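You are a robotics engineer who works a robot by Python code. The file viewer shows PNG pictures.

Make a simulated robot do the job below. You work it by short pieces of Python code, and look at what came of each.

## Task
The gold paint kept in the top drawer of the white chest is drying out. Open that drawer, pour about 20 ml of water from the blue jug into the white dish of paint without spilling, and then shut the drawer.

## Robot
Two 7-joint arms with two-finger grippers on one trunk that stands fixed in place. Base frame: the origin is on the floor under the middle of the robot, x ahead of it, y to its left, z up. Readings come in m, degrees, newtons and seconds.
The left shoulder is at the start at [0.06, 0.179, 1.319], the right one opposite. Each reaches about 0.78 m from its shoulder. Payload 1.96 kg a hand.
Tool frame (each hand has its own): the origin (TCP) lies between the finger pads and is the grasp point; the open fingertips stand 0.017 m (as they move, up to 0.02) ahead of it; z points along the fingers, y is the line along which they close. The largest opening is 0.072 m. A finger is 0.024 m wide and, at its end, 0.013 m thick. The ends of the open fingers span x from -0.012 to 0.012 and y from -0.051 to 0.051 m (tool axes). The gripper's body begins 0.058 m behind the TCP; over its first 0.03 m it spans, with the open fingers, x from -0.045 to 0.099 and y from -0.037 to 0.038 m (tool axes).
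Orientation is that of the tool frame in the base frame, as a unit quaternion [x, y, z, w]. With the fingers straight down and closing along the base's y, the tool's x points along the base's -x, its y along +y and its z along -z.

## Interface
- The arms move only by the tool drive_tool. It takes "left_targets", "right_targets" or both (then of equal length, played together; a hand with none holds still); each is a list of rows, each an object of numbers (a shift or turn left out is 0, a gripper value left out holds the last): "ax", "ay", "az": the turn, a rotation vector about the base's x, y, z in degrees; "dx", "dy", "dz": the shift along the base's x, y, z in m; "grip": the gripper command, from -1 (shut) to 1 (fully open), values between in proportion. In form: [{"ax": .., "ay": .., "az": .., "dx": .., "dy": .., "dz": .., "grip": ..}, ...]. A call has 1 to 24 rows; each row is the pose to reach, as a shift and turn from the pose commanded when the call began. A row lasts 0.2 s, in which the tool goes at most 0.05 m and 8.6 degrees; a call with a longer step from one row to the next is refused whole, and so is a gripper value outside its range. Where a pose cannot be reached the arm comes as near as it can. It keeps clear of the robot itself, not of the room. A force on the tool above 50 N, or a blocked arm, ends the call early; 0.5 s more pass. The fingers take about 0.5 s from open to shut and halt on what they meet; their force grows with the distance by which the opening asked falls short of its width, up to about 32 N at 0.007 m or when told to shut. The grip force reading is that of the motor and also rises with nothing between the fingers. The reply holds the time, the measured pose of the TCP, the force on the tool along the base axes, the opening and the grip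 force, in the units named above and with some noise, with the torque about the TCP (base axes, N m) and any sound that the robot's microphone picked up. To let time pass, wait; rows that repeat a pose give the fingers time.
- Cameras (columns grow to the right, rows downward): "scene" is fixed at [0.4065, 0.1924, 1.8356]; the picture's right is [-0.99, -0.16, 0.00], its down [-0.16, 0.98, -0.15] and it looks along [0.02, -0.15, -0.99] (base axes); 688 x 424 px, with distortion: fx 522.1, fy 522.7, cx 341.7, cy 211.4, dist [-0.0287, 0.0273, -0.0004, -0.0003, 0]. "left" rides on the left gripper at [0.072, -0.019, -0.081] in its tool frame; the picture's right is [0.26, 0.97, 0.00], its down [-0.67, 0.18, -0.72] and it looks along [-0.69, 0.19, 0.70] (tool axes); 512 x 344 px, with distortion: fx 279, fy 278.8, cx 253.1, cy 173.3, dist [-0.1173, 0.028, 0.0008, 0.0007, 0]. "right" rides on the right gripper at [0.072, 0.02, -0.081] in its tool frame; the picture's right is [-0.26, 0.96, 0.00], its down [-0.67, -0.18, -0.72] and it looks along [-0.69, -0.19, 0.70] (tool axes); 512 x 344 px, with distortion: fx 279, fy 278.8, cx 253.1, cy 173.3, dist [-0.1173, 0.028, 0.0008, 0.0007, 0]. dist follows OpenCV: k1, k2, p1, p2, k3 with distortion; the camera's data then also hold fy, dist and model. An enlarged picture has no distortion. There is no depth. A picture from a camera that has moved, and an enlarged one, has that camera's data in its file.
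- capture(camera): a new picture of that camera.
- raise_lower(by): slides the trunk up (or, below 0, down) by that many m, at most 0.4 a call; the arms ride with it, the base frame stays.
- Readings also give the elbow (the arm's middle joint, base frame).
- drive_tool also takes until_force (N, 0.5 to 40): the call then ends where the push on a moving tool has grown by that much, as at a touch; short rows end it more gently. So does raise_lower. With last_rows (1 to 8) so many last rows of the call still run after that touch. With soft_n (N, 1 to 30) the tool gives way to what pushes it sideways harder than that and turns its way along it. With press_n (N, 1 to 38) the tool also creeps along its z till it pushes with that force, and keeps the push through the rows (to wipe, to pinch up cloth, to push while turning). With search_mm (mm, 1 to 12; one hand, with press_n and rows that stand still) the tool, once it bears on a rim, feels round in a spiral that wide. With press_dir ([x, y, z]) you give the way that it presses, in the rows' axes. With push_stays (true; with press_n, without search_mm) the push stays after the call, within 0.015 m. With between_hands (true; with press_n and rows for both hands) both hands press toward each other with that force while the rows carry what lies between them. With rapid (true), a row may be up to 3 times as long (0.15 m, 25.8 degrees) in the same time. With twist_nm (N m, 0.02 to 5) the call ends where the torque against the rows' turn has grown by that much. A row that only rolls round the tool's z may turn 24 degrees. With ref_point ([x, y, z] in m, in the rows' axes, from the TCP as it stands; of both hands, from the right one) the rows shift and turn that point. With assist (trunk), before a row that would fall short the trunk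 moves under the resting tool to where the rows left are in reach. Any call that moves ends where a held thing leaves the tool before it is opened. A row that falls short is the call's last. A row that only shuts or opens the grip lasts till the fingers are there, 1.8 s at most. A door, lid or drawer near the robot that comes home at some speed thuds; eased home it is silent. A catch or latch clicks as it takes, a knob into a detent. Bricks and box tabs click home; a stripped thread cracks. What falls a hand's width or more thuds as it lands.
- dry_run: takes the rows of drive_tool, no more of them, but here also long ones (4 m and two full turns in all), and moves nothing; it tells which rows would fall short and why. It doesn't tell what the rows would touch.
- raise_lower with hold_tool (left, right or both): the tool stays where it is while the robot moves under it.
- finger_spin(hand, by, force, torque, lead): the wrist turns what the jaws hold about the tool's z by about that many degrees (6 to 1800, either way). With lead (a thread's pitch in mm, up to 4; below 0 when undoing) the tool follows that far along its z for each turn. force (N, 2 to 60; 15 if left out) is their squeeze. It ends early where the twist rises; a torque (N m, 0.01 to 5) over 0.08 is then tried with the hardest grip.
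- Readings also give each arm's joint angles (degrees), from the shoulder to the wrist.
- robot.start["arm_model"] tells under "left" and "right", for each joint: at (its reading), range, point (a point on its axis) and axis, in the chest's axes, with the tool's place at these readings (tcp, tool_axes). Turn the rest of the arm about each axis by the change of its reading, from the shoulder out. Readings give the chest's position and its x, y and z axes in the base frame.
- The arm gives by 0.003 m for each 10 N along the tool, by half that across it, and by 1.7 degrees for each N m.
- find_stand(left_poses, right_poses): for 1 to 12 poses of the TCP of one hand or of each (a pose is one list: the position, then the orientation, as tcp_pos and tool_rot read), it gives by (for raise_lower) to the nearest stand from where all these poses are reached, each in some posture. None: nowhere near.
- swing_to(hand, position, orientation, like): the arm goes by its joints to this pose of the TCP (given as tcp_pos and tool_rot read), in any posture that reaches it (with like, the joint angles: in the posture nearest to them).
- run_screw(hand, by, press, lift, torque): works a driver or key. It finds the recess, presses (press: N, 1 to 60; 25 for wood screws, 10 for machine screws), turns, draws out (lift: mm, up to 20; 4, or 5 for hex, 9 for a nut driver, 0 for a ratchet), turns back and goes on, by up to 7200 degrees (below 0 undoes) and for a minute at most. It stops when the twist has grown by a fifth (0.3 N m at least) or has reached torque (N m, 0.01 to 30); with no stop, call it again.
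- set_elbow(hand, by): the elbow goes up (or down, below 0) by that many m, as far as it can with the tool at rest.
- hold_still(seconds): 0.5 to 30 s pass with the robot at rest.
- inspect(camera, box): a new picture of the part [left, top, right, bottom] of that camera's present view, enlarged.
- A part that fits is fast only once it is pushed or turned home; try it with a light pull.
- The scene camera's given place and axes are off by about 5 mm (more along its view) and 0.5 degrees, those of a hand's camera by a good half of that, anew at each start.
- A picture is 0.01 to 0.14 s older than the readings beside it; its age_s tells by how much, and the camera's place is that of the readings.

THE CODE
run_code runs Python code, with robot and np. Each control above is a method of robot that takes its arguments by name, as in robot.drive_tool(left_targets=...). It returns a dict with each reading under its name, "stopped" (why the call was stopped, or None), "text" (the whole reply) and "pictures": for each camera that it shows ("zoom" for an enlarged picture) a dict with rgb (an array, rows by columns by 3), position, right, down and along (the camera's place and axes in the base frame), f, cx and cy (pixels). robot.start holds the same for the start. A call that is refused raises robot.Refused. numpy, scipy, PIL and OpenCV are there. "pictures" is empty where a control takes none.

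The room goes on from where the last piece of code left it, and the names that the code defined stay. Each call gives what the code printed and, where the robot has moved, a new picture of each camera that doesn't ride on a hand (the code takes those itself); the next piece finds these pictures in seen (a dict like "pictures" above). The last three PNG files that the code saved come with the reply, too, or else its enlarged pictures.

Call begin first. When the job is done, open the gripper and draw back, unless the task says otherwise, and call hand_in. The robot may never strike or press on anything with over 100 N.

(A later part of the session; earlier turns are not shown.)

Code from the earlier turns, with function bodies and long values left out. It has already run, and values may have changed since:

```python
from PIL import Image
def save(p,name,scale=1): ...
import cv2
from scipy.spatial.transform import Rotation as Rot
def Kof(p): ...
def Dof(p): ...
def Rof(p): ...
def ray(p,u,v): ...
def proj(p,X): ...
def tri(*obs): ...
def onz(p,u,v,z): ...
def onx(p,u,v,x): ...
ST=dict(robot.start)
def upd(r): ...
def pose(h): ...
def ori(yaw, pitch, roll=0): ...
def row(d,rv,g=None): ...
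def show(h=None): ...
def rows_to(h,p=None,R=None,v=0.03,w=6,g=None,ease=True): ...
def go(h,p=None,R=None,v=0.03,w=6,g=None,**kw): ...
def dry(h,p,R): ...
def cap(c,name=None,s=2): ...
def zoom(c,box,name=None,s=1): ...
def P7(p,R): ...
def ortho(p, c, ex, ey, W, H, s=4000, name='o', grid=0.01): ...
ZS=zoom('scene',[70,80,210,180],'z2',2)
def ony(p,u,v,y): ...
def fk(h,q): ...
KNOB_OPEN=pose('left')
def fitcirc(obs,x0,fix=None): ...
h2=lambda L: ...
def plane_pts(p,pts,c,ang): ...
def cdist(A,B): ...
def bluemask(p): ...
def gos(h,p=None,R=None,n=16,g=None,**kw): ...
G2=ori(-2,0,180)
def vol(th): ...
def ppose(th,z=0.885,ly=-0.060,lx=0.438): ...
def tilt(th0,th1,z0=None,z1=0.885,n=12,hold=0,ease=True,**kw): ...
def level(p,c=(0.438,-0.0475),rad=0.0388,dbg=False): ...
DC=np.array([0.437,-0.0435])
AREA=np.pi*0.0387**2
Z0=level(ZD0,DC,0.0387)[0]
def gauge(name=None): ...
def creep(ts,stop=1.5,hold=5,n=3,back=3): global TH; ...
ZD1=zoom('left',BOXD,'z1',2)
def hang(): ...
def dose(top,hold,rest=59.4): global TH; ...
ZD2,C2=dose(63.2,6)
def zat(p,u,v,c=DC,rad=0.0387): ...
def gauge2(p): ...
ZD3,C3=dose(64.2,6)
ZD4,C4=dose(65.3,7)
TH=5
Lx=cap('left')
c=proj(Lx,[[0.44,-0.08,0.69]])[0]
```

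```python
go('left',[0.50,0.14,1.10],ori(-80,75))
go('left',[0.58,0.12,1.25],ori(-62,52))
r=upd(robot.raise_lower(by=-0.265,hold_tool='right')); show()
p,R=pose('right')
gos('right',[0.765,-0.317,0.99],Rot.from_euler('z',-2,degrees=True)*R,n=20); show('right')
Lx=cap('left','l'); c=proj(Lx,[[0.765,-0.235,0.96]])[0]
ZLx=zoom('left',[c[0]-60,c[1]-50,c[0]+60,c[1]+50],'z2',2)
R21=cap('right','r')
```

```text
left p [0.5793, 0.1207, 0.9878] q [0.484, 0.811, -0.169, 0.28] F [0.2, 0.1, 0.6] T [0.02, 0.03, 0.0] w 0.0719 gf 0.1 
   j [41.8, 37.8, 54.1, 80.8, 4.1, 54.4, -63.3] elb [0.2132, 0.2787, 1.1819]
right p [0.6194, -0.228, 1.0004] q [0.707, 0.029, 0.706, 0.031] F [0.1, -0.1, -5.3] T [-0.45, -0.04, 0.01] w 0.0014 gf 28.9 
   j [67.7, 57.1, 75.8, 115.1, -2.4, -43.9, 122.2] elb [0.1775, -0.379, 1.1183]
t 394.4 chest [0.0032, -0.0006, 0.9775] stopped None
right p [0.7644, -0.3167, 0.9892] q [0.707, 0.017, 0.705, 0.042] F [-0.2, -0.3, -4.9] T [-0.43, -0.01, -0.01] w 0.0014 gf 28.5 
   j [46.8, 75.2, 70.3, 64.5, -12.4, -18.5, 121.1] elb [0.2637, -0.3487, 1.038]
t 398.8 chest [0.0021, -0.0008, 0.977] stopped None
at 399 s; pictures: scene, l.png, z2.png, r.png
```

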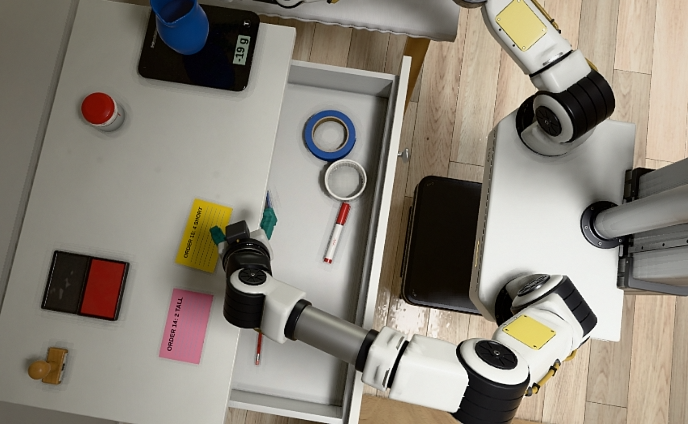

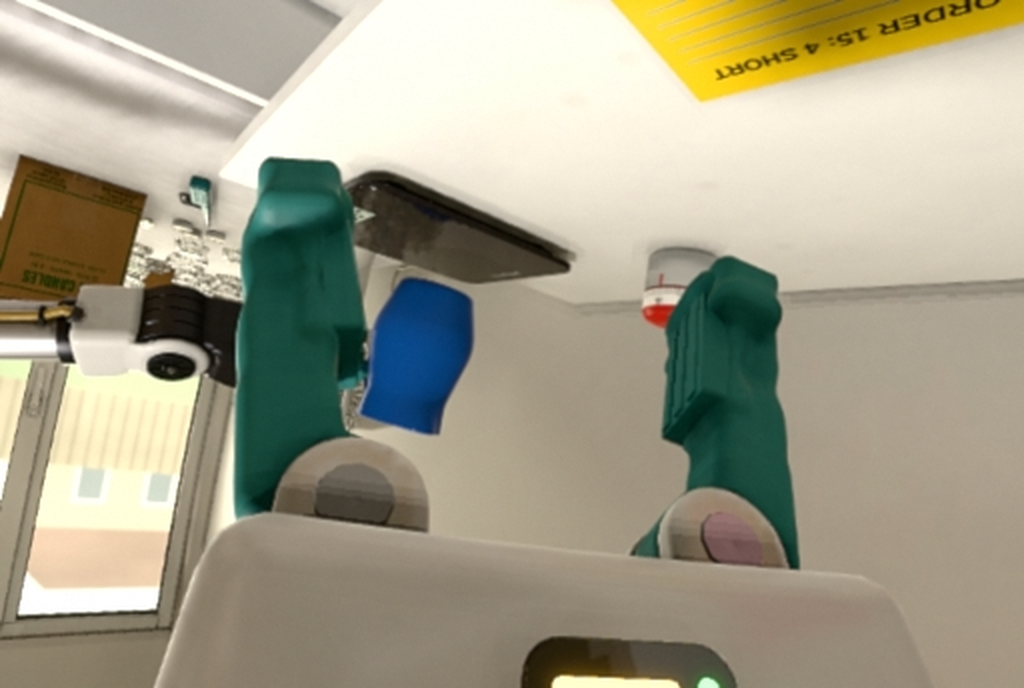

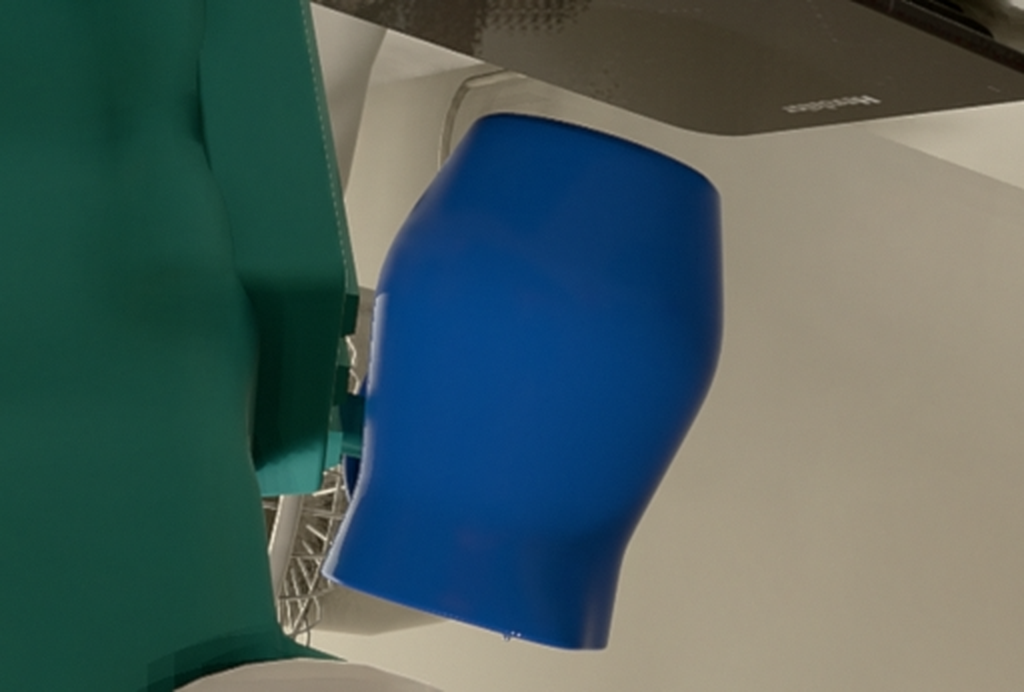

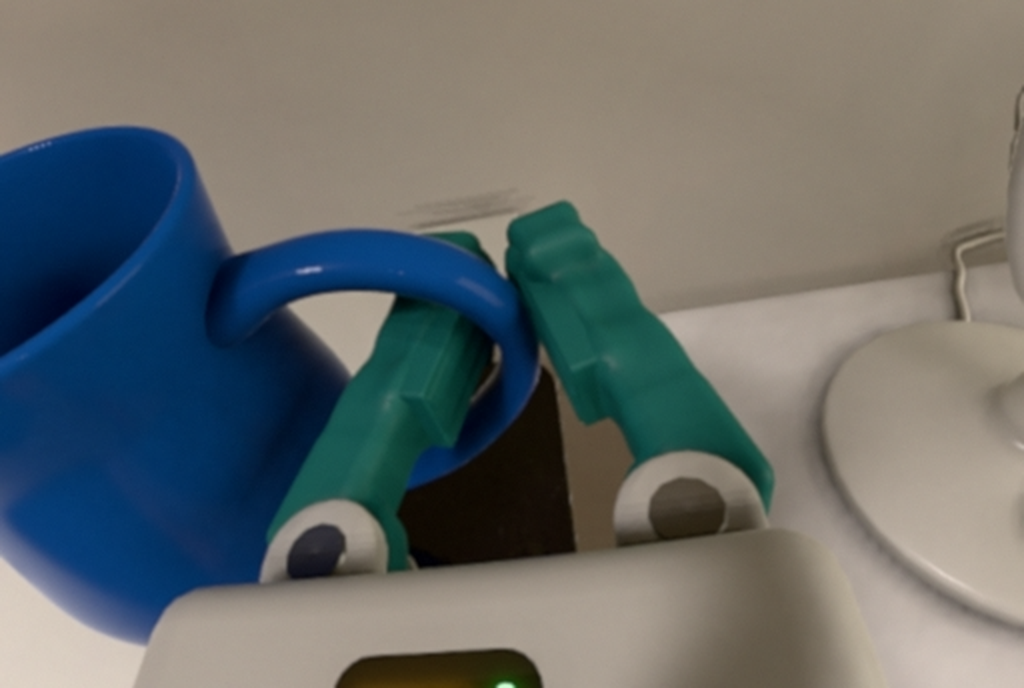

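```python
a=ony(ZLx,600/2,152/2,-0.235);b=ony(ZLx,467/2,612/2,-0.235);print(a,b,np.degrees(np.arctan2(b[0]-a[0],b[2]-a[2])),ZLx['position'])
p,R=pose('right')
gos('right',[p[0],p[1],0.968],None,n=6)
r=upd(robot.drive_tool(right_targets=[dict(dz=-0.001*(i+1)) for i in range(16)],until_force=4.5)); show('right')
r=upd(robot.hold_still(seconds=1)); print(r['right_mean force'],r['right_torque'])
ZLx=zoom('left',[c[0]-60,c[1]-70,c[0]+60,c[1]+30],'z2',2)
```

```text
[ 0.7772 -0.235   0.9018] [ 0.7631 -0.235   1.0305] -6.252224906870624 [0.5117 0.2058 1.0067]
right p [0.7639, -0.3185, 0.9514] q [0.707, 0.015, 0.706, 0.043] F [0.6, -0.6, -4.1] T [-0.39, -0.02, -0.04] w 0.0014 gf 28.8 
   j [47.4, 81.4, 72.8, 64.5, -19.1, -20.0, 121.5] elb [0.2655, -0.3552, 1.0112]
t 404.1 chest [0.0021, -0.0008, 0.977] stopped None
[0.43, -0.51, -3.47] [-0.37, 0.01, 0.0]
at 405 s; pictures: scene, z2.png
```

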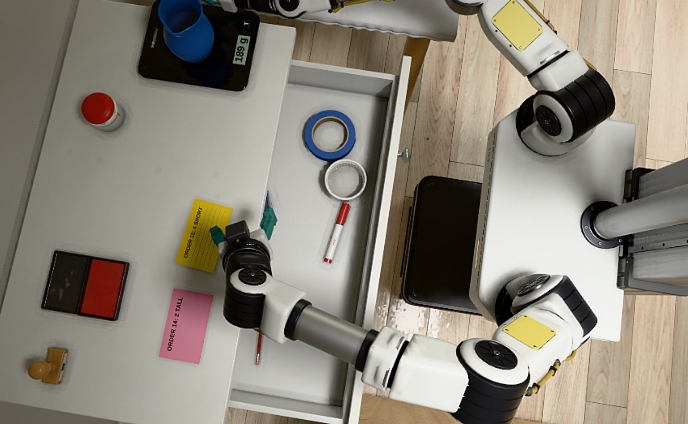

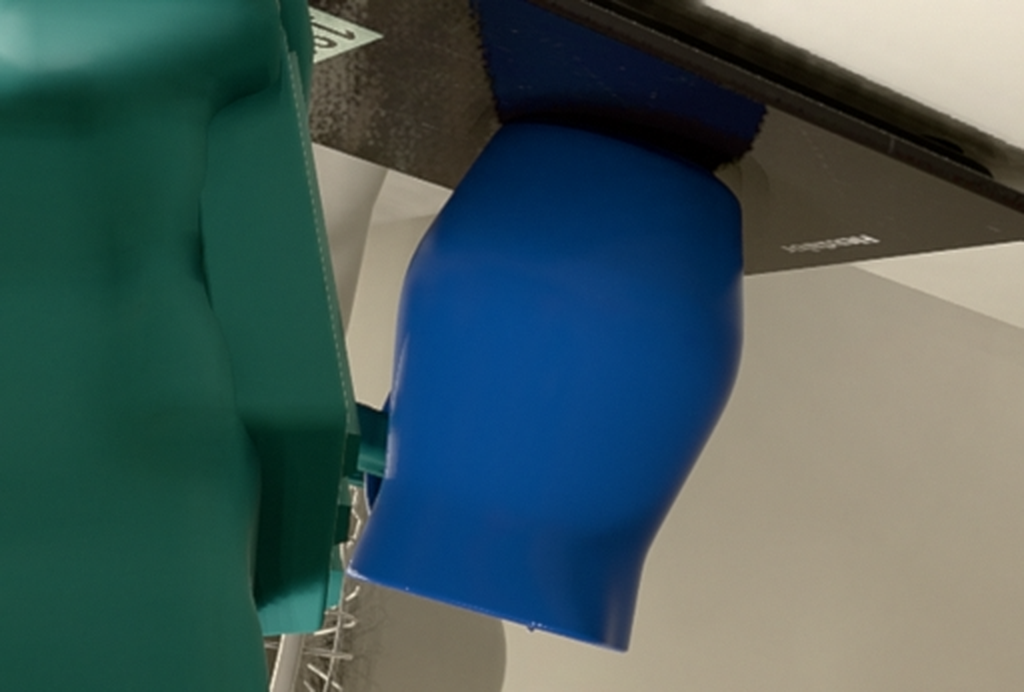

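```python
r=upd(robot.drive_tool(right_targets=[dict(dz=-0.001),dict(dz=-0.002),dict(dz=-0.002,grip=-0.86),dict(dz=-0.002,grip=-0.72),dict(dz=-0.002,grip=-0.5),dict(dz=-0.002,grip=-0.15)]))
r=upd(robot.hold_still(seconds=3)); show('right'); print(r['right_mean force'])
ZW=zoom('scene',[215,10,275,80],'z1')
R22=cap('right','r')
```

```text
right p [0.7629, -0.318, 0.9504] q [0.706, 0.015, 0.707, 0.042] F [0.9, -0.5, 0.2] T [0.01, 0.01, 0.02] w 0.031 gf 0.1 
   j [47.3, 82.0, 73.0, 64.4, -19.7, -20.3, 121.5] elb [0.2656, -0.3531, 1.0075]
t 410.0 chest [0.0026, 0.0005, 0.9779] stopped None
[0.07, -0.02, 0.15]
at 410 s; pictures: scene, z1.png, r.png
```

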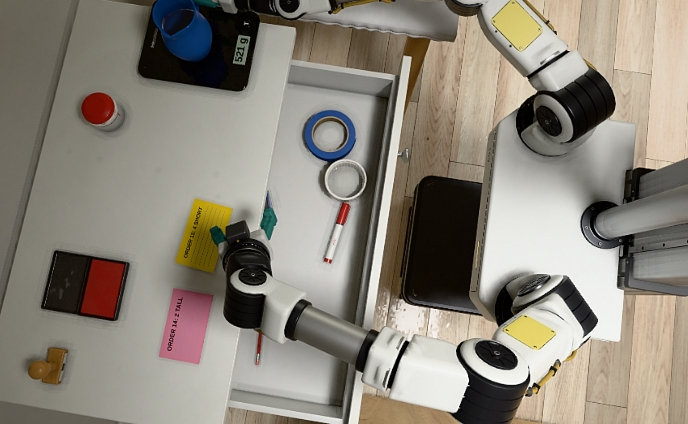

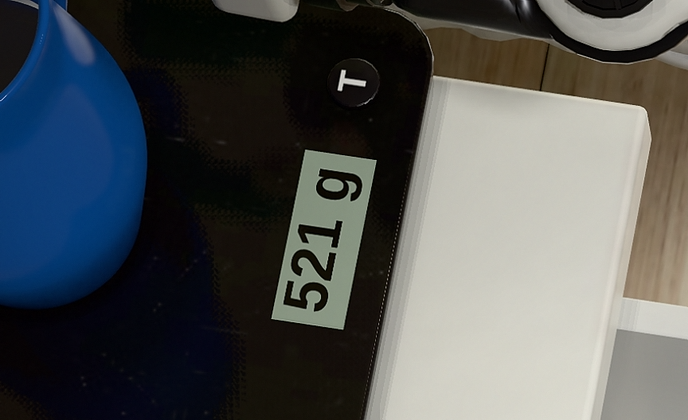

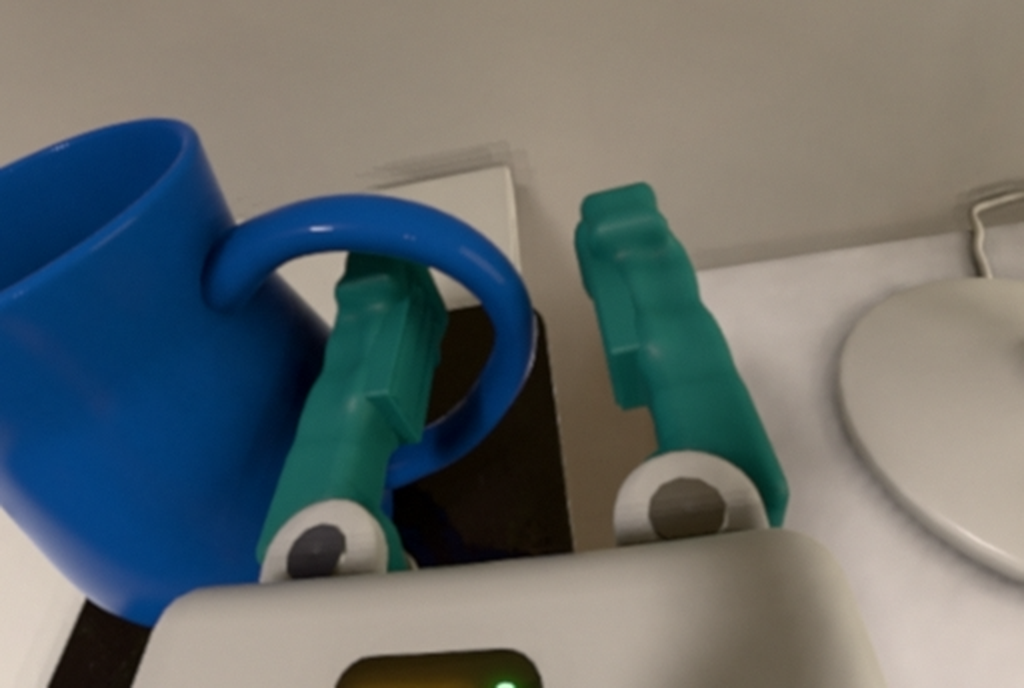

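```python
go('right',[0.7665,-0.318,0.956],G2,v=0.002,w=1.5); show('right')
R23=cap('right','r0')
r=upd(robot.drive_tool(right_targets=[dict(grip=-1)]*3)); show('right')
if ST['right_finger_force']>25:
    gos('right',pose('right')[0]+[0,0,0.03],None,n=10); show('right')
R24=cap('right','r')
```

```text
right p [0.7684, -0.3176, 0.9549] q [0.707, -0.011, 0.707, 0.015] F [-0.1, -0.8, -0.1] T [-0.02, 0.0, 0.0] w 0.031 gf 0.0 
   j [46.4, 82.7, 74.6, 62.3, -18.3, -18.8, 123.0] elb [0.2707, -0.3542, 1.0045]
t 411.3 chest [0.0026, 0.0005, 0.9779] stopped None
right p [0.7681, -0.3177, 0.955] q [0.707, -0.006, 0.707, 0.021] F [0.1, 0.2, 0.3] T [-0.45, -0.02, -0.01] w 0.0009 gf 28.3 
   j [46.7, 82.4, 74.2, 62.8, -18.2, -19.1, 122.6] elb [0.2696, -0.3501, 1.0073]
t 413.2 chest [0.0032, -0.0006, 0.9779] stopped None
right p [0.7684, -0.3174, 0.9856] q [0.708, -0.014, 0.706, 0.016] F [0.3, 0.4, -5.0] T [-0.44, 0.01, 0.04] w 0.0009 gf 28.5 
   j [46.2, 77.3, 72.5, 62.9, -11.2, -17.9, 121.7] elb [0.2694, -0.3483, 1.0271]
t 415.5 chest [0.0032, -0.0005, 0.9778] stopped None
at 415 s; pictures: scene, r0.png, r.png
```

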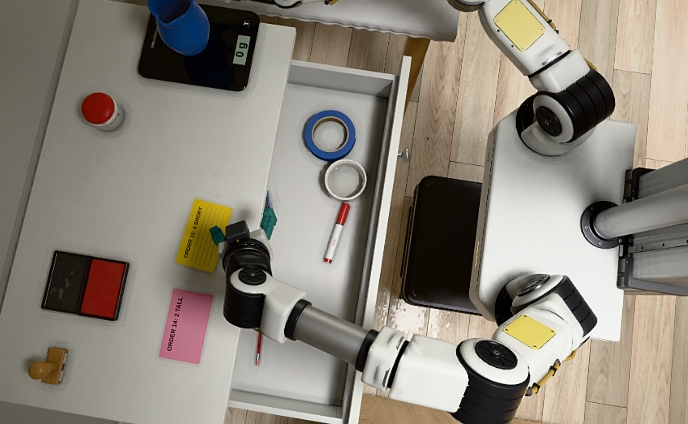

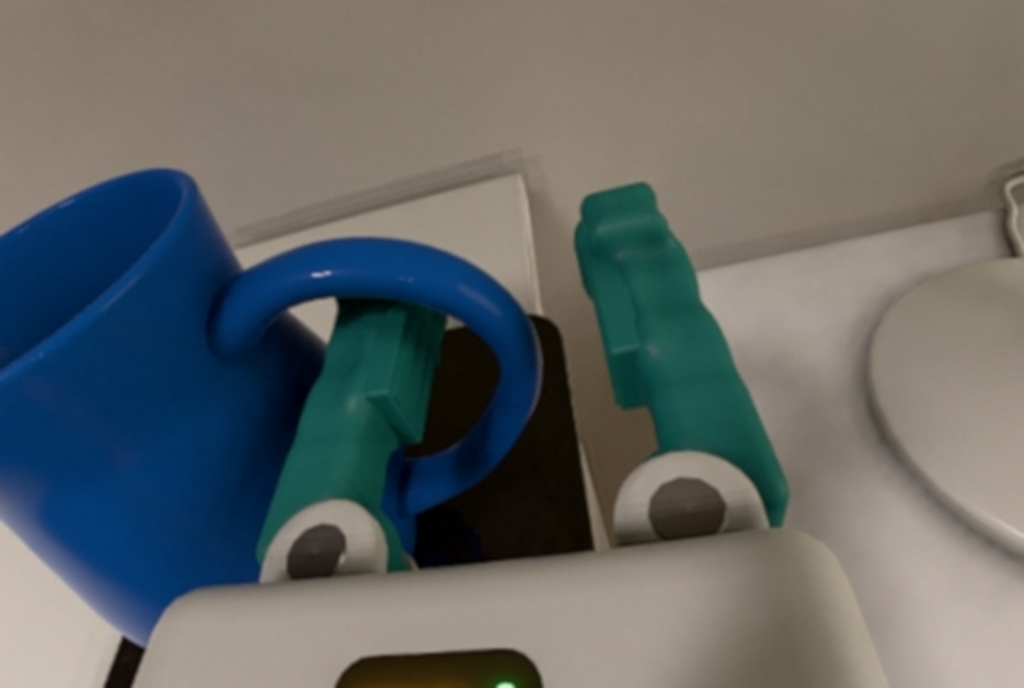

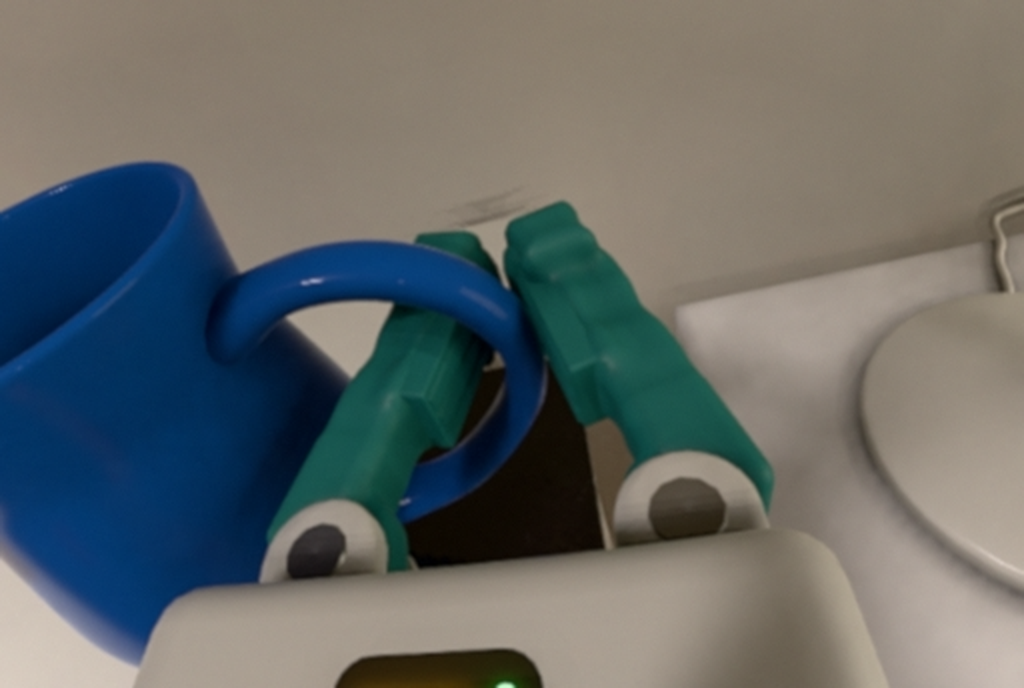

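```python
GH=ori(22,0,180)
dry('right',[0.811,-0.093,0.935],GH)
gos('right',[0.795,-0.098,0.985],GH,n=24)
gos('right',[0.810,-0.093,0.947],GH,n=12); show('right')
ZH=zoom('scene',[70,80,210,180])
Image.fromarray(np.hstack([ZS['rgb'],ZH['rgb']]).astype(np.uint8)).save('m.png')
```

```text
every row is in reach
right p [0.8085, -0.0923, 0.9477] q [0.695, 0.136, 0.693, -0.137] F [1.0, 0.0, -4.4] T [-0.39, -0.19, 0.0] w 0.0009 gf 28.3 
   j [19.2, 96.5, 99.9, 39.2, -32.9, 3.1, 111.2] elb [0.3247, -0.2355, 0.9543]
t 423.9 chest [0.0037, 0.0003, 0.976] stopped None
at 424 s; pictures: scene, m.png
```

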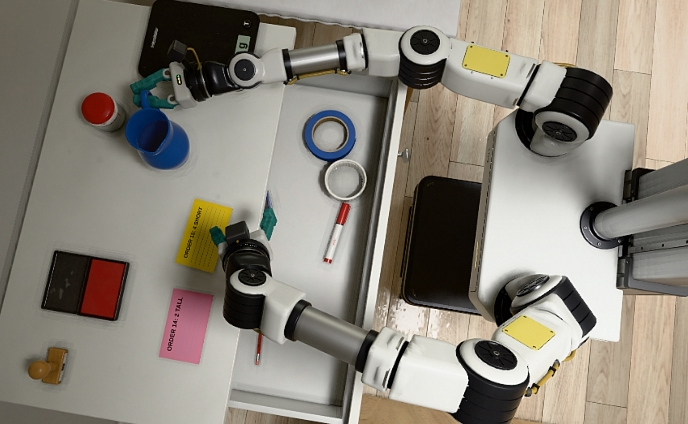

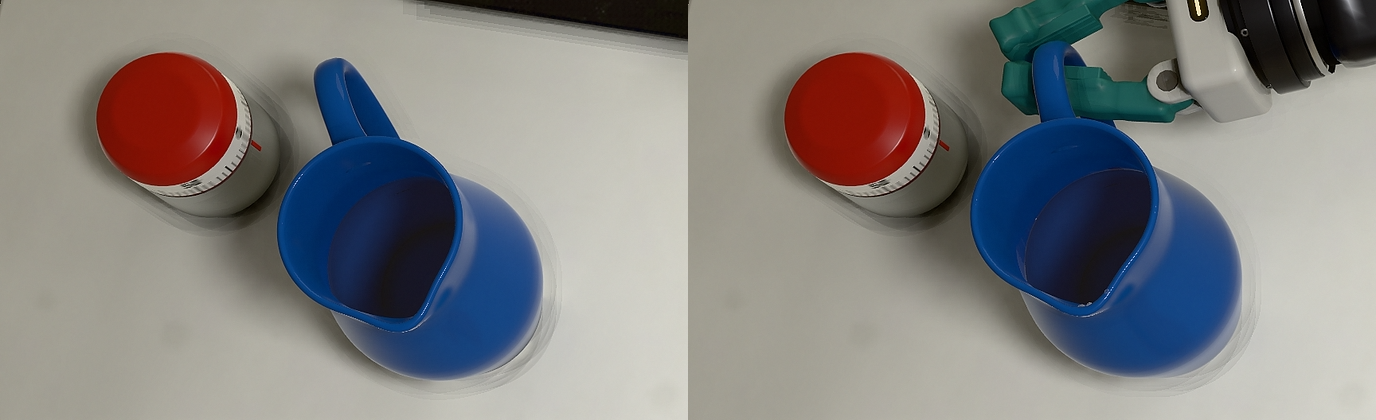

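```python
r=upd(robot.drive_tool(right_targets=[dict(dz=-0.001*(i+1),dx=0.002*min(1,(i+1)/4)) for i in range(18)],until_force=4.5)); show('right')
r=upd(robot.hold_still(seconds=1)); print(r['right_mean force'],r['right_torque'])
if r['right_mean force'][2]>-4.2:
    r=upd(robot.drive_tool(right_targets=[dict(grip=-0.86),dict(grip=-0.72),dict(grip=-0.5),dict(grip=-0.15)]))
    r=upd(robot.hold_still(seconds=1.5)); show('right'); print(r['right_mean force'])
R25=cap('right','r')
```

```text
right p [0.8121, -0.0935, 0.9304] q [0.695, 0.135, 0.693, -0.136] F [-0.1, 0.2, -5.4] T [-0.39, -0.23, 0.03] w 0.0002 gf 27.1 
   j [17.2, 100.1, 106.5, 36.2, -34.5, 5.0, 105.3] elb [0.3244, -0.2227, 0.9405]
t 428.2 chest [0.0036, 0.0004, 0.9759] stopped stopped in row 18 (right hand): the force on the tool changed by as much as was asked; the commanded pose now lies on the row's line, as far along as the tool got
[-0.1, 0.05, -5.12] [-0.4, -0.23, 0.0]
at 429 s; pictures: scene, r.png
```

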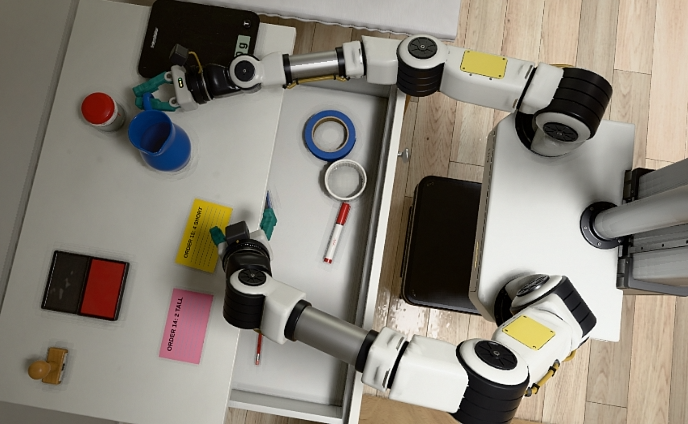

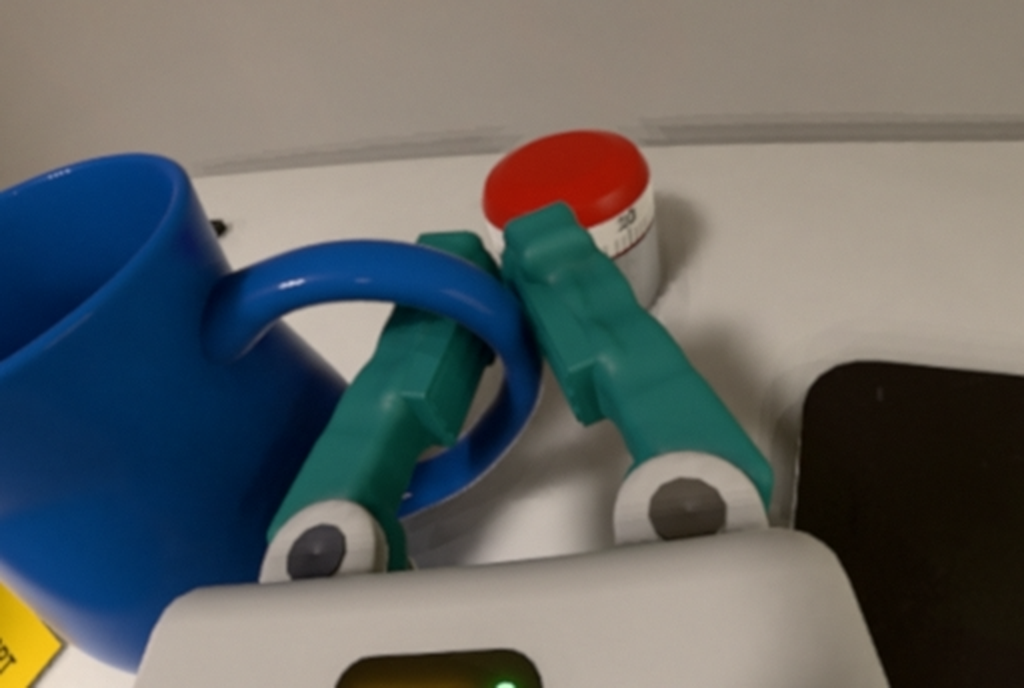

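```python
av=GH.apply([0,0,1])
r=upd(robot.drive_tool(right_targets=[row([0,0,-0.0005*(i+1)],-av*0.5*(i+1)) for i in range(5)]))
r=upd(robot.hold_still(seconds=1)); show('right'); print(r['right_mean force'],r['right_torque'])
go('left',[0.58,0.14,0.985],ori(-42,52))
Lx=cap('left','l'); c=proj(Lx,[[0.781,-0.017,0.91]])[0]
ZLx=zoom('left',[c[0]-70,c[1]-70,c[0]+70,c[1]+70],'z2',2)
```

```text
right p [0.8113, -0.0917, 0.9301] q [0.694, 0.145, 0.695, -0.124] F [0.7, -1.7, 2.4] T [-0.13, -0.02, -0.02] w 0.0002 gf 26.7 
   j [16.5, 100.5, 107.7, 35.2, -35.4, 5.5, 103.3] elb [0.3239, -0.2211, 0.9376]
t 431.7 chest [0.0027, 0.0012, 0.9771] stopped None
[1.77, -1.86, 2.46] [-0.13, -0.02, -0.02]
at 433 s; pictures: scene, l.png, z2.png
```

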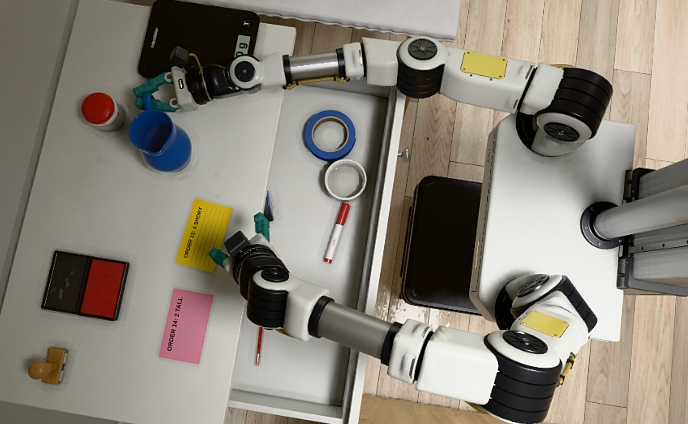

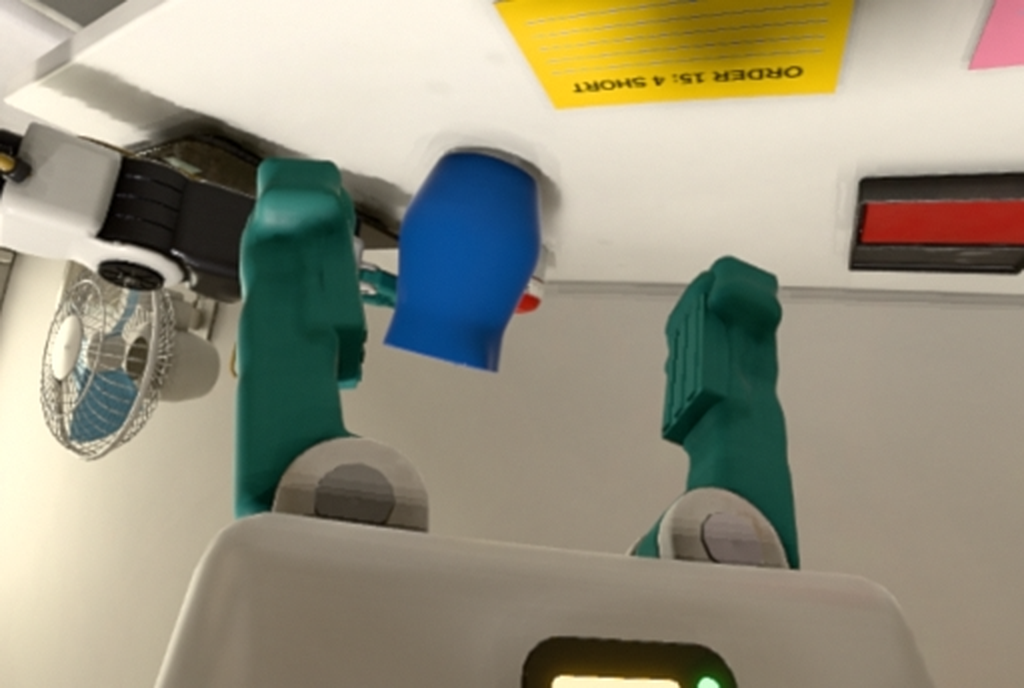

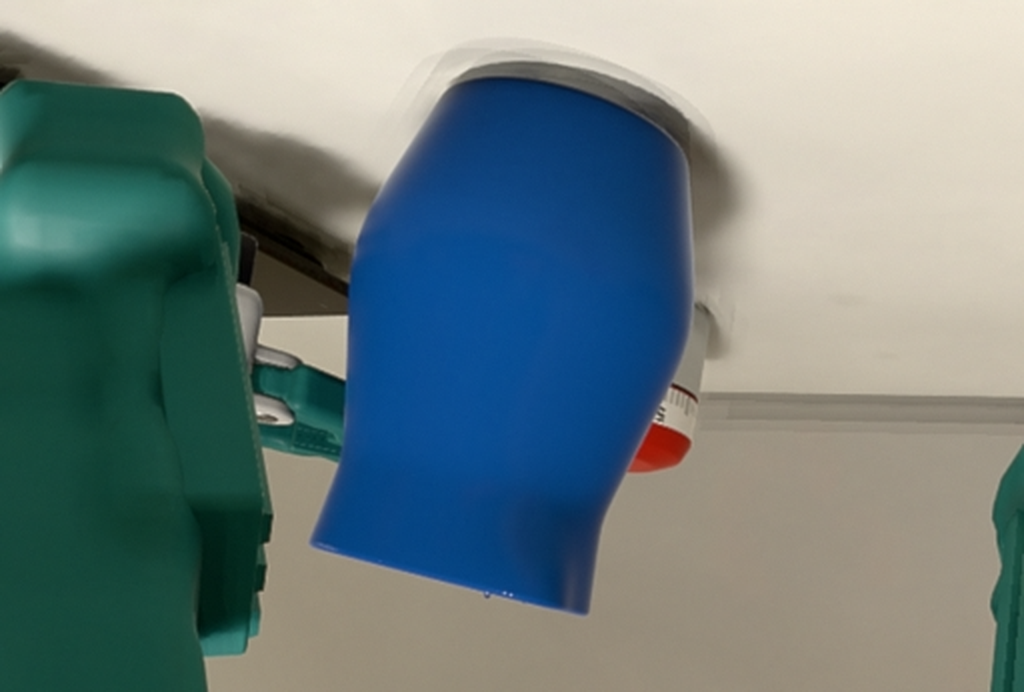

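```python
r=upd(robot.drive_tool(right_targets=[row([0,0,0.0007*(i+1)],-av*0.5*(i+1)) for i in range(5)]))
r=upd(robot.hold_still(seconds=0.5)); print(r['right_mean force'],r['right_torque'])
r=upd(robot.drive_tool(right_targets=[dict(grip=-0.88),dict(grip=-0.76),dict(grip=-0.62),dict(grip=-0.45),dict(grip=-0.15)]))
r=upd(robot.hold_still(seconds=1.5)); show('right'); print(r['right_mean force'])
R25=cap('right','r')
ZLx=zoom('left',[c[0]-70,c[1]-70,c[0]+70,c[1]+70],'z2',2)
```

```text
[-0.14, 0.71, -1.06] [-0.09, -0.04, 0.01]
right p [0.8114, -0.0928, 0.9315] q [0.69, 0.163, 0.697, -0.111] F [0.1, -0.3, 0.4] T [0.02, -0.02, 0.01] w 0.0296 gf 0.0 
   j [16.4, 100.2, 107.6, 35.0, -36.1, 5.8, 101.7] elb [0.3276, -0.2186, 0.9358]
t 437.9 chest [0.0027, 0.0014, 0.9771] stopped None
[-0.14, 0.06, 0.0]
at 438 s; pictures: scene, r.png, z2.png
```

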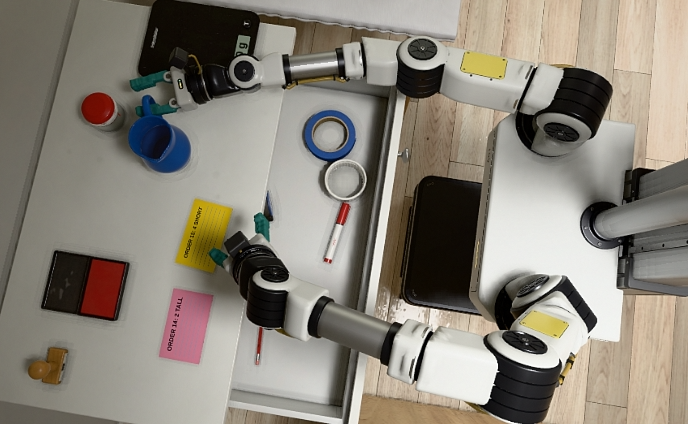

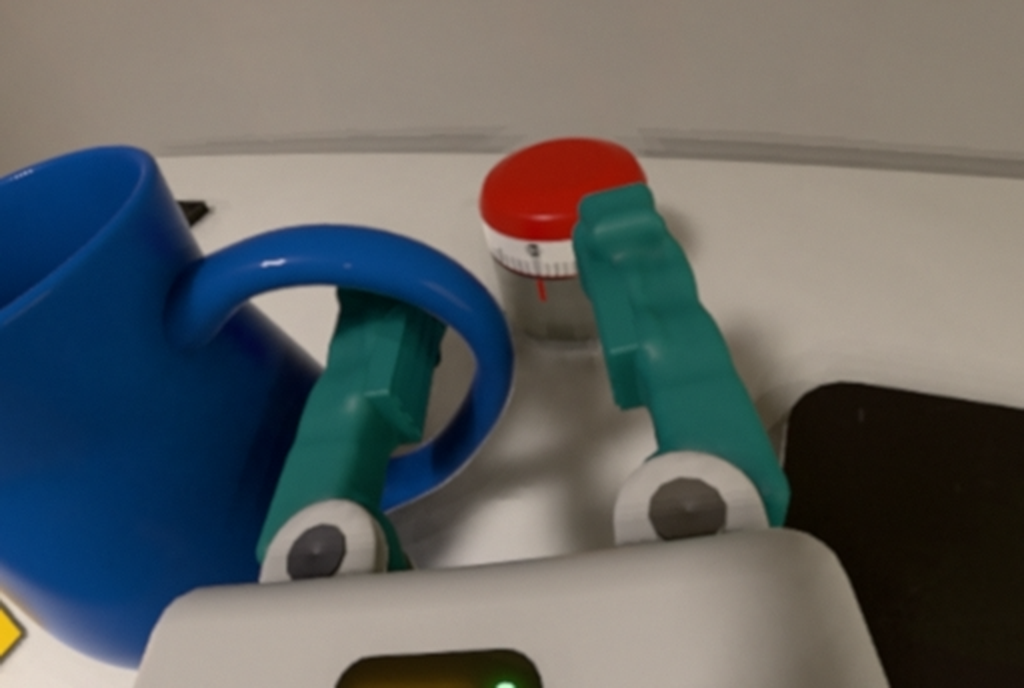

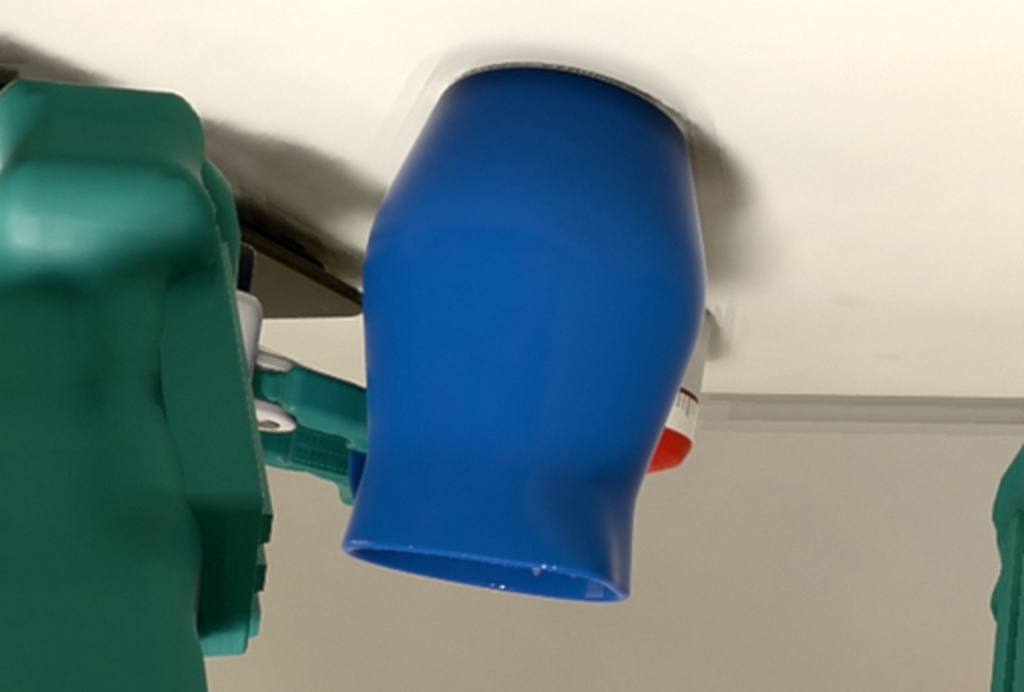

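```python
p,R=pose('right');lat=np.array([-av[1],av[0],0])
go('right',p+0.002*lat+[0,0,0.002]-0.006*av,ori(22,0,178),v=0.003,w=1.5)
go('right',p+0.002*lat+[0,0,0.002]-0.05*av,None,v=0.006,until_force=3); show('right')
R26=cap('right','r')
ZH=zoom('scene',[70,80,210,180])
Image.fromarray(np.hstack([ZS['rgb'],ZH['rgb']]).astype(np.uint8)).save('m.png')
```

```text
right p [0.7636, -0.1099, 0.9342] q [0.689, 0.152, 0.699, -0.116] F [0.0, 0.6, -1.1] T [-0.01, 0.0, 0.02] w 0.0296 gf 0.0 
   j [35.5, 94.7, 88.8, 65.4, -26.0, -8.9, 109.4] elb [0.2979, -0.3052, 0.9546]
t 441.8 chest [0.0025, 0.0012, 0.9771] stopped None
at 442 s; pictures: scene, r.png, m.png
```

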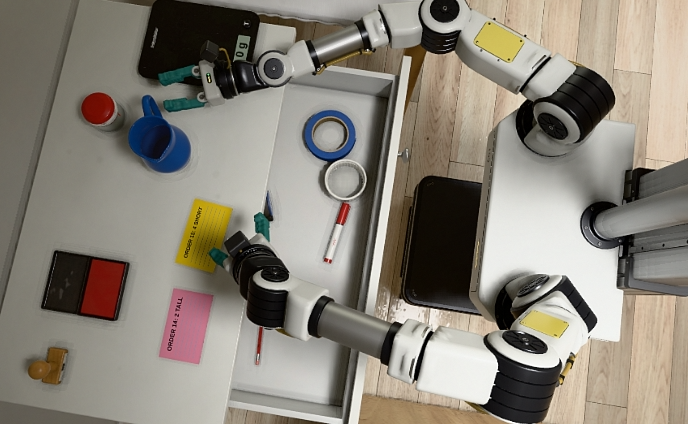

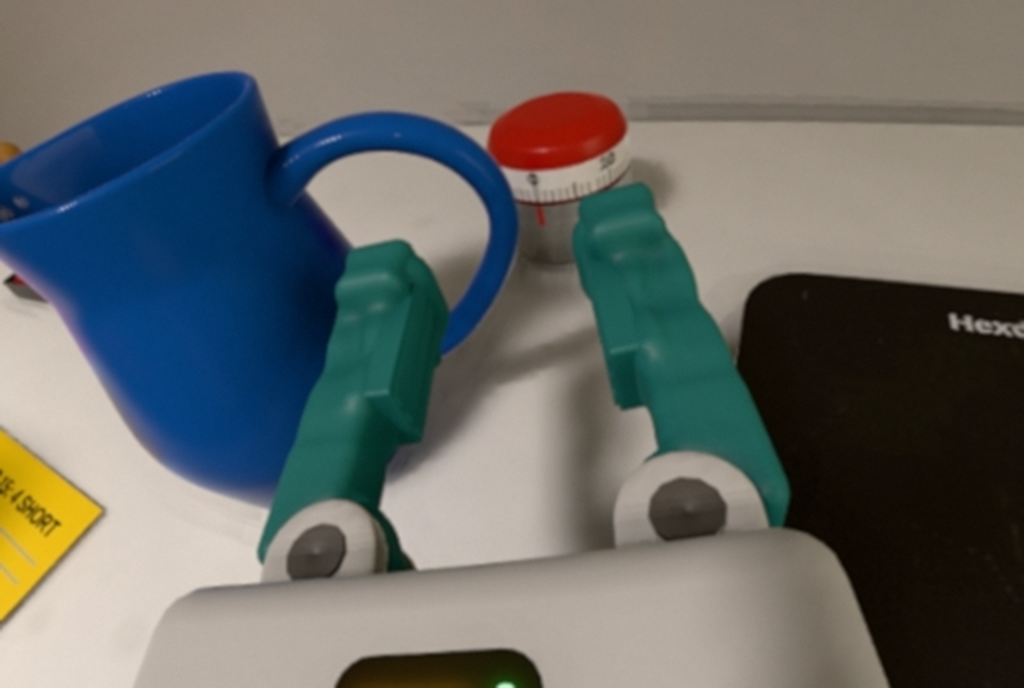

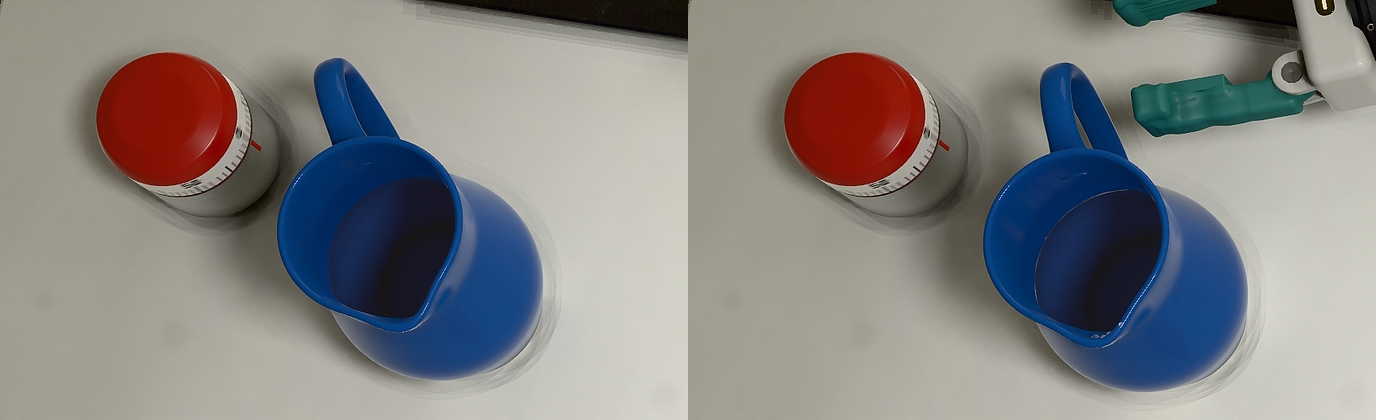

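```python
p,R=pose('right')
go('right',p-0.02*av,None,v=0.01)
r=upd(robot.raise_lower(by=0.34))
go('right',[0.58,-0.2,1.28],ori(5,25,120),g=1)
go('left',[0.45,0.24,1.08],ori(0,55)); show()
go('left',[0.36,0.28,1.0],ori(0,40)); show('left')
```

```text
left p [0.4493, 0.2381, 1.08] q [0.002, 0.953, 0.001, 0.304] F [0.5, -0.2, 0.4] T [-0.01, -0.01, 0.0] w 0.0719 gf 0.0 
   j [43.0, 36.6, 30.8, 133.5, 14.0, -20.5, -37.8] elb [0.2086, 0.2906, 1.5162]
right p [0.5762, -0.1986, 1.2789] q [0.713, 0.453, 0.477, 0.245] F [0.4, 0.2, 0.8] T [-0.02, 0.01, -0.01] w 0.0715 gf 0.0 
   j [55.0, 26.0, 54.7, 120.8, 4.3, -20.3, 93.9] elb [0.1591, -0.2756, 1.5506]
t 453.7 chest [0.0028, -0.0006, 1.3165] stopped None
left p [0.3615, 0.2825, 0.9986] q [-0.001, 0.906, -0.002, 0.423] F [0.9, 0.5, 0.1] T [-0.01, -0.03, 0.02] w 0.0719 gf 0.0 
   j [66.5, 64.0, 22.5, 139.5, -28.4, -52.7, -37.4] elb [0.1733, 0.4079, 1.4049]
t 455.2 chest [0.0006, -0.0006, 1.3166] stopped None
at 455 s; pictures: scene
```

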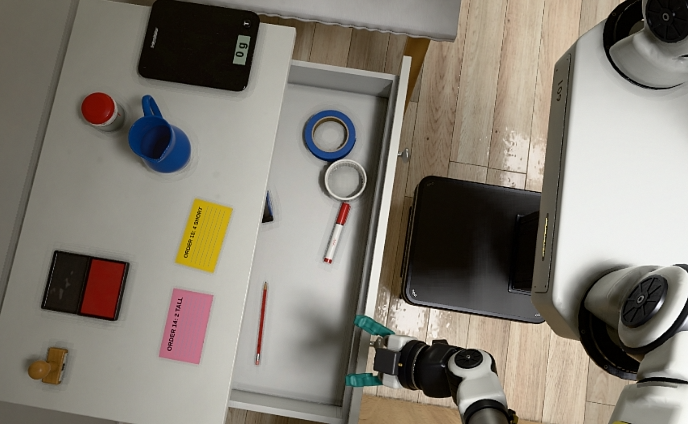

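```python
r=upd(robot.set_elbow(hand='left',by=0.06)); show('left')
go('left',[0.285,0.29,0.955],ori(0,30),v=0.02,g=0.6); show('left')
print(KNOB_OPEN[0])
if ST['left_elbow'][1]<0.42:
    r=upd(robot.raise_lower(by=-0.2)); show()
Lx=cap('left','l');print(proj(Lx,[[0.317,0.291,0.737]])*2)
```

```text
left p [0.3617, 0.282, 0.9985] q [-0.001, 0.906, -0.002, 0.423] F [-0.2, 0.7, 0.0] T [0.01, 0.0, -0.02] w 0.0719 gf 0.0 
   j [33.8, 58.1, 0.1, 139.5, -28.2, -65.2, -10.4] elb [0.2655, 0.3146, 1.4288]
t 456.4 chest [0.0036, 0.0001, 1.3152] stopped None
left p [0.2826, 0.2898, 0.9568] q [-0.001, 0.867, -0.001, 0.499] F [0.0, 0.9, -0.1] T [0.01, 0.04, 0.01] w 0.058 gf 0.1 
   j [42.2, 81.1, -8.6, 134.2, -41.7, -91.6, -18.0] elb [0.259, 0.3658, 1.3235]
t 457.8 chest [0.0022, 0.0011, 1.3154] stopped None
[0.3117 0.2899 0.7368]
left p [0.2841, 0.2901, 0.7577] q [-0.001, 0.867, -0.001, 0.499] F [0.9, -0.2, 0.3] T [-0.02, 0.04, -0.01] w 0.058 gf 0.0 
   j [42.2, 81.6, -8.5, 133.6, -41.5, -91.5, -17.9] elb [0.2577, 0.363, 1.1266]
right p [0.5768, -0.1985, 1.0804] q [0.713, 0.453, 0.477, 0.245] F [0.2, 0.6, -0.2] T [-0.03, 0.0, -0.05] w 0.0715 gf 0.1 
   j [53.3, 25.7, 52.8, 120.7, 2.6, -20.6, 96.0] elb [0.1623, -0.267, 1.3539]
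t 460.9 chest [0.0018, 0.0016, 1.1197] stopped None
[[513.6516 210.7436]]
at 461 s; pictures: scene, l.png
```

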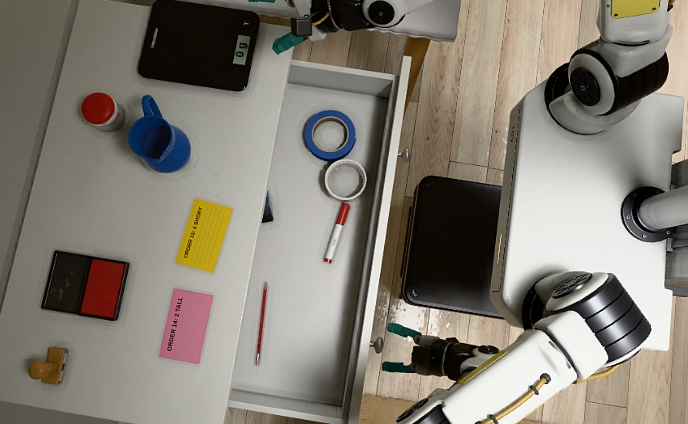

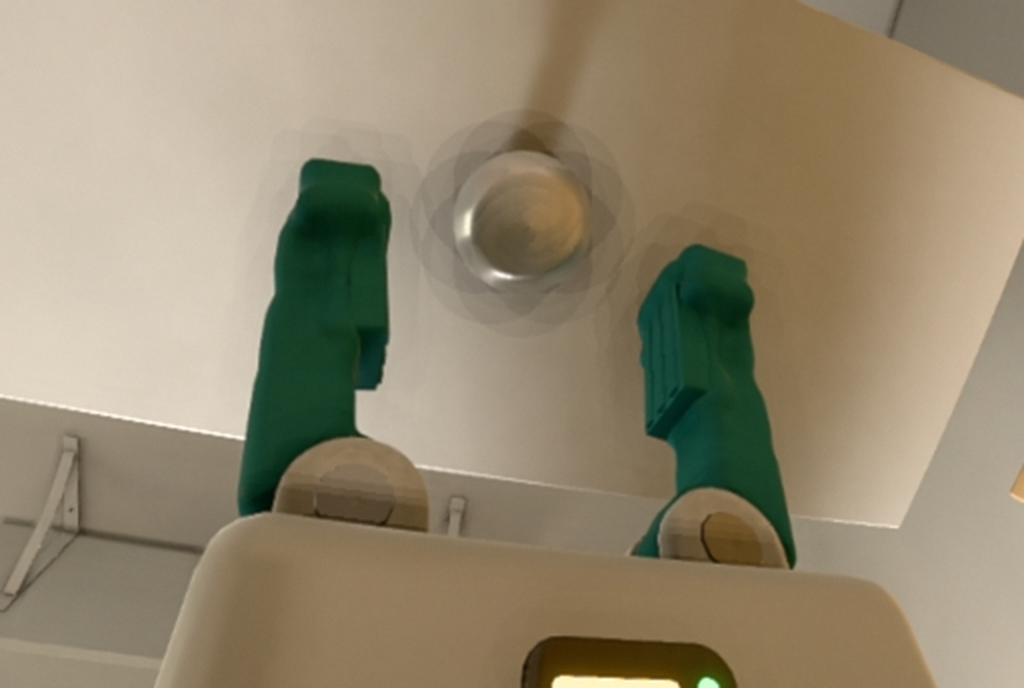

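```python
go('left',[0.3105,0.290,0.7372],ori(0,30),v=0.005,until_force=4); show('left')
r=upd(robot.drive_tool(left_targets=[dict(grip=-1)]*3)); show('left')
if ST['left_finger_force']>20 and ST['left_width']>0.025:
    for k in range(2):
        xs=np.cumsum([0.001,0.002,0.003,0.004]+[0.005]*16+[0.004,0.003,0.002,0.001])
        r=upd(robot.drive_tool(left_targets=[dict(dx=float(x),dz=0.0005*x/0.1) for x in xs],until_force=12)); show('left')
        if r['stopped']: break
Lx=cap('left','l')
```

```text
left p [0.3112, 0.2894, 0.7358] q [-0.001, 0.867, -0.001, 0.498] F [-0.6, -0.2, -0.2] T [0.01, 0.0, 0.0] w 0.058 gf 0.0 
   j [41.0, 83.6, -5.1, 127.9, -38.2, -87.3, -16.7] elb [0.2622, 0.3575, 1.1161]
t 462.7 chest [0.0019, 0.0016, 1.1196] stopped None
left p [0.311, 0.2917, 0.7369] q [0.0, 0.867, 0.002, 0.499] F [-1.4, 2.1, -0.7] T [0.09, -0.01, 0.07] w 0.0303 gf 32.3 
   j [41.0, 83.5, -5.2, 127.9, -38.0, -87.5, -17.0] elb [0.2622, 0.3575, 1.1161]
t 464.1 chest [0.0017, 0.002, 1.1196] stopped None
left p [0.4077, 0.2902, 0.7376] q [0.0, 0.868, 0.002, 0.497] F [-4.4, 6.0, 1.2] T [0.17, 0.02, 0.13] w 0.0303 gf 31.6 
   j [35.6, 78.0, 3.0, 118.6, -29.2, -72.3, -12.6] elb [0.2834, 0.3343, 1.1415]
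t 469.1 chest [0.0018, 0.0007, 1.1195] stopped None
left p [0.5078, 0.2914, 0.7365] q [-0.001, 0.868, 0.002, 0.496] F [-4.3, 3.9, -1.0] T [0.06, -0.02, 0.12] w 0.0303 gf 31.8 
   j [30.3, 77.8, 7.9, 102.8, -24.0, -56.7, -8.6] elb [0.2959, 0.3112, 1.1441]
t 474.4 chest [0.0023, 0.0004, 1.1195] stopped None
at 474 s; pictures: scene, l.png
```

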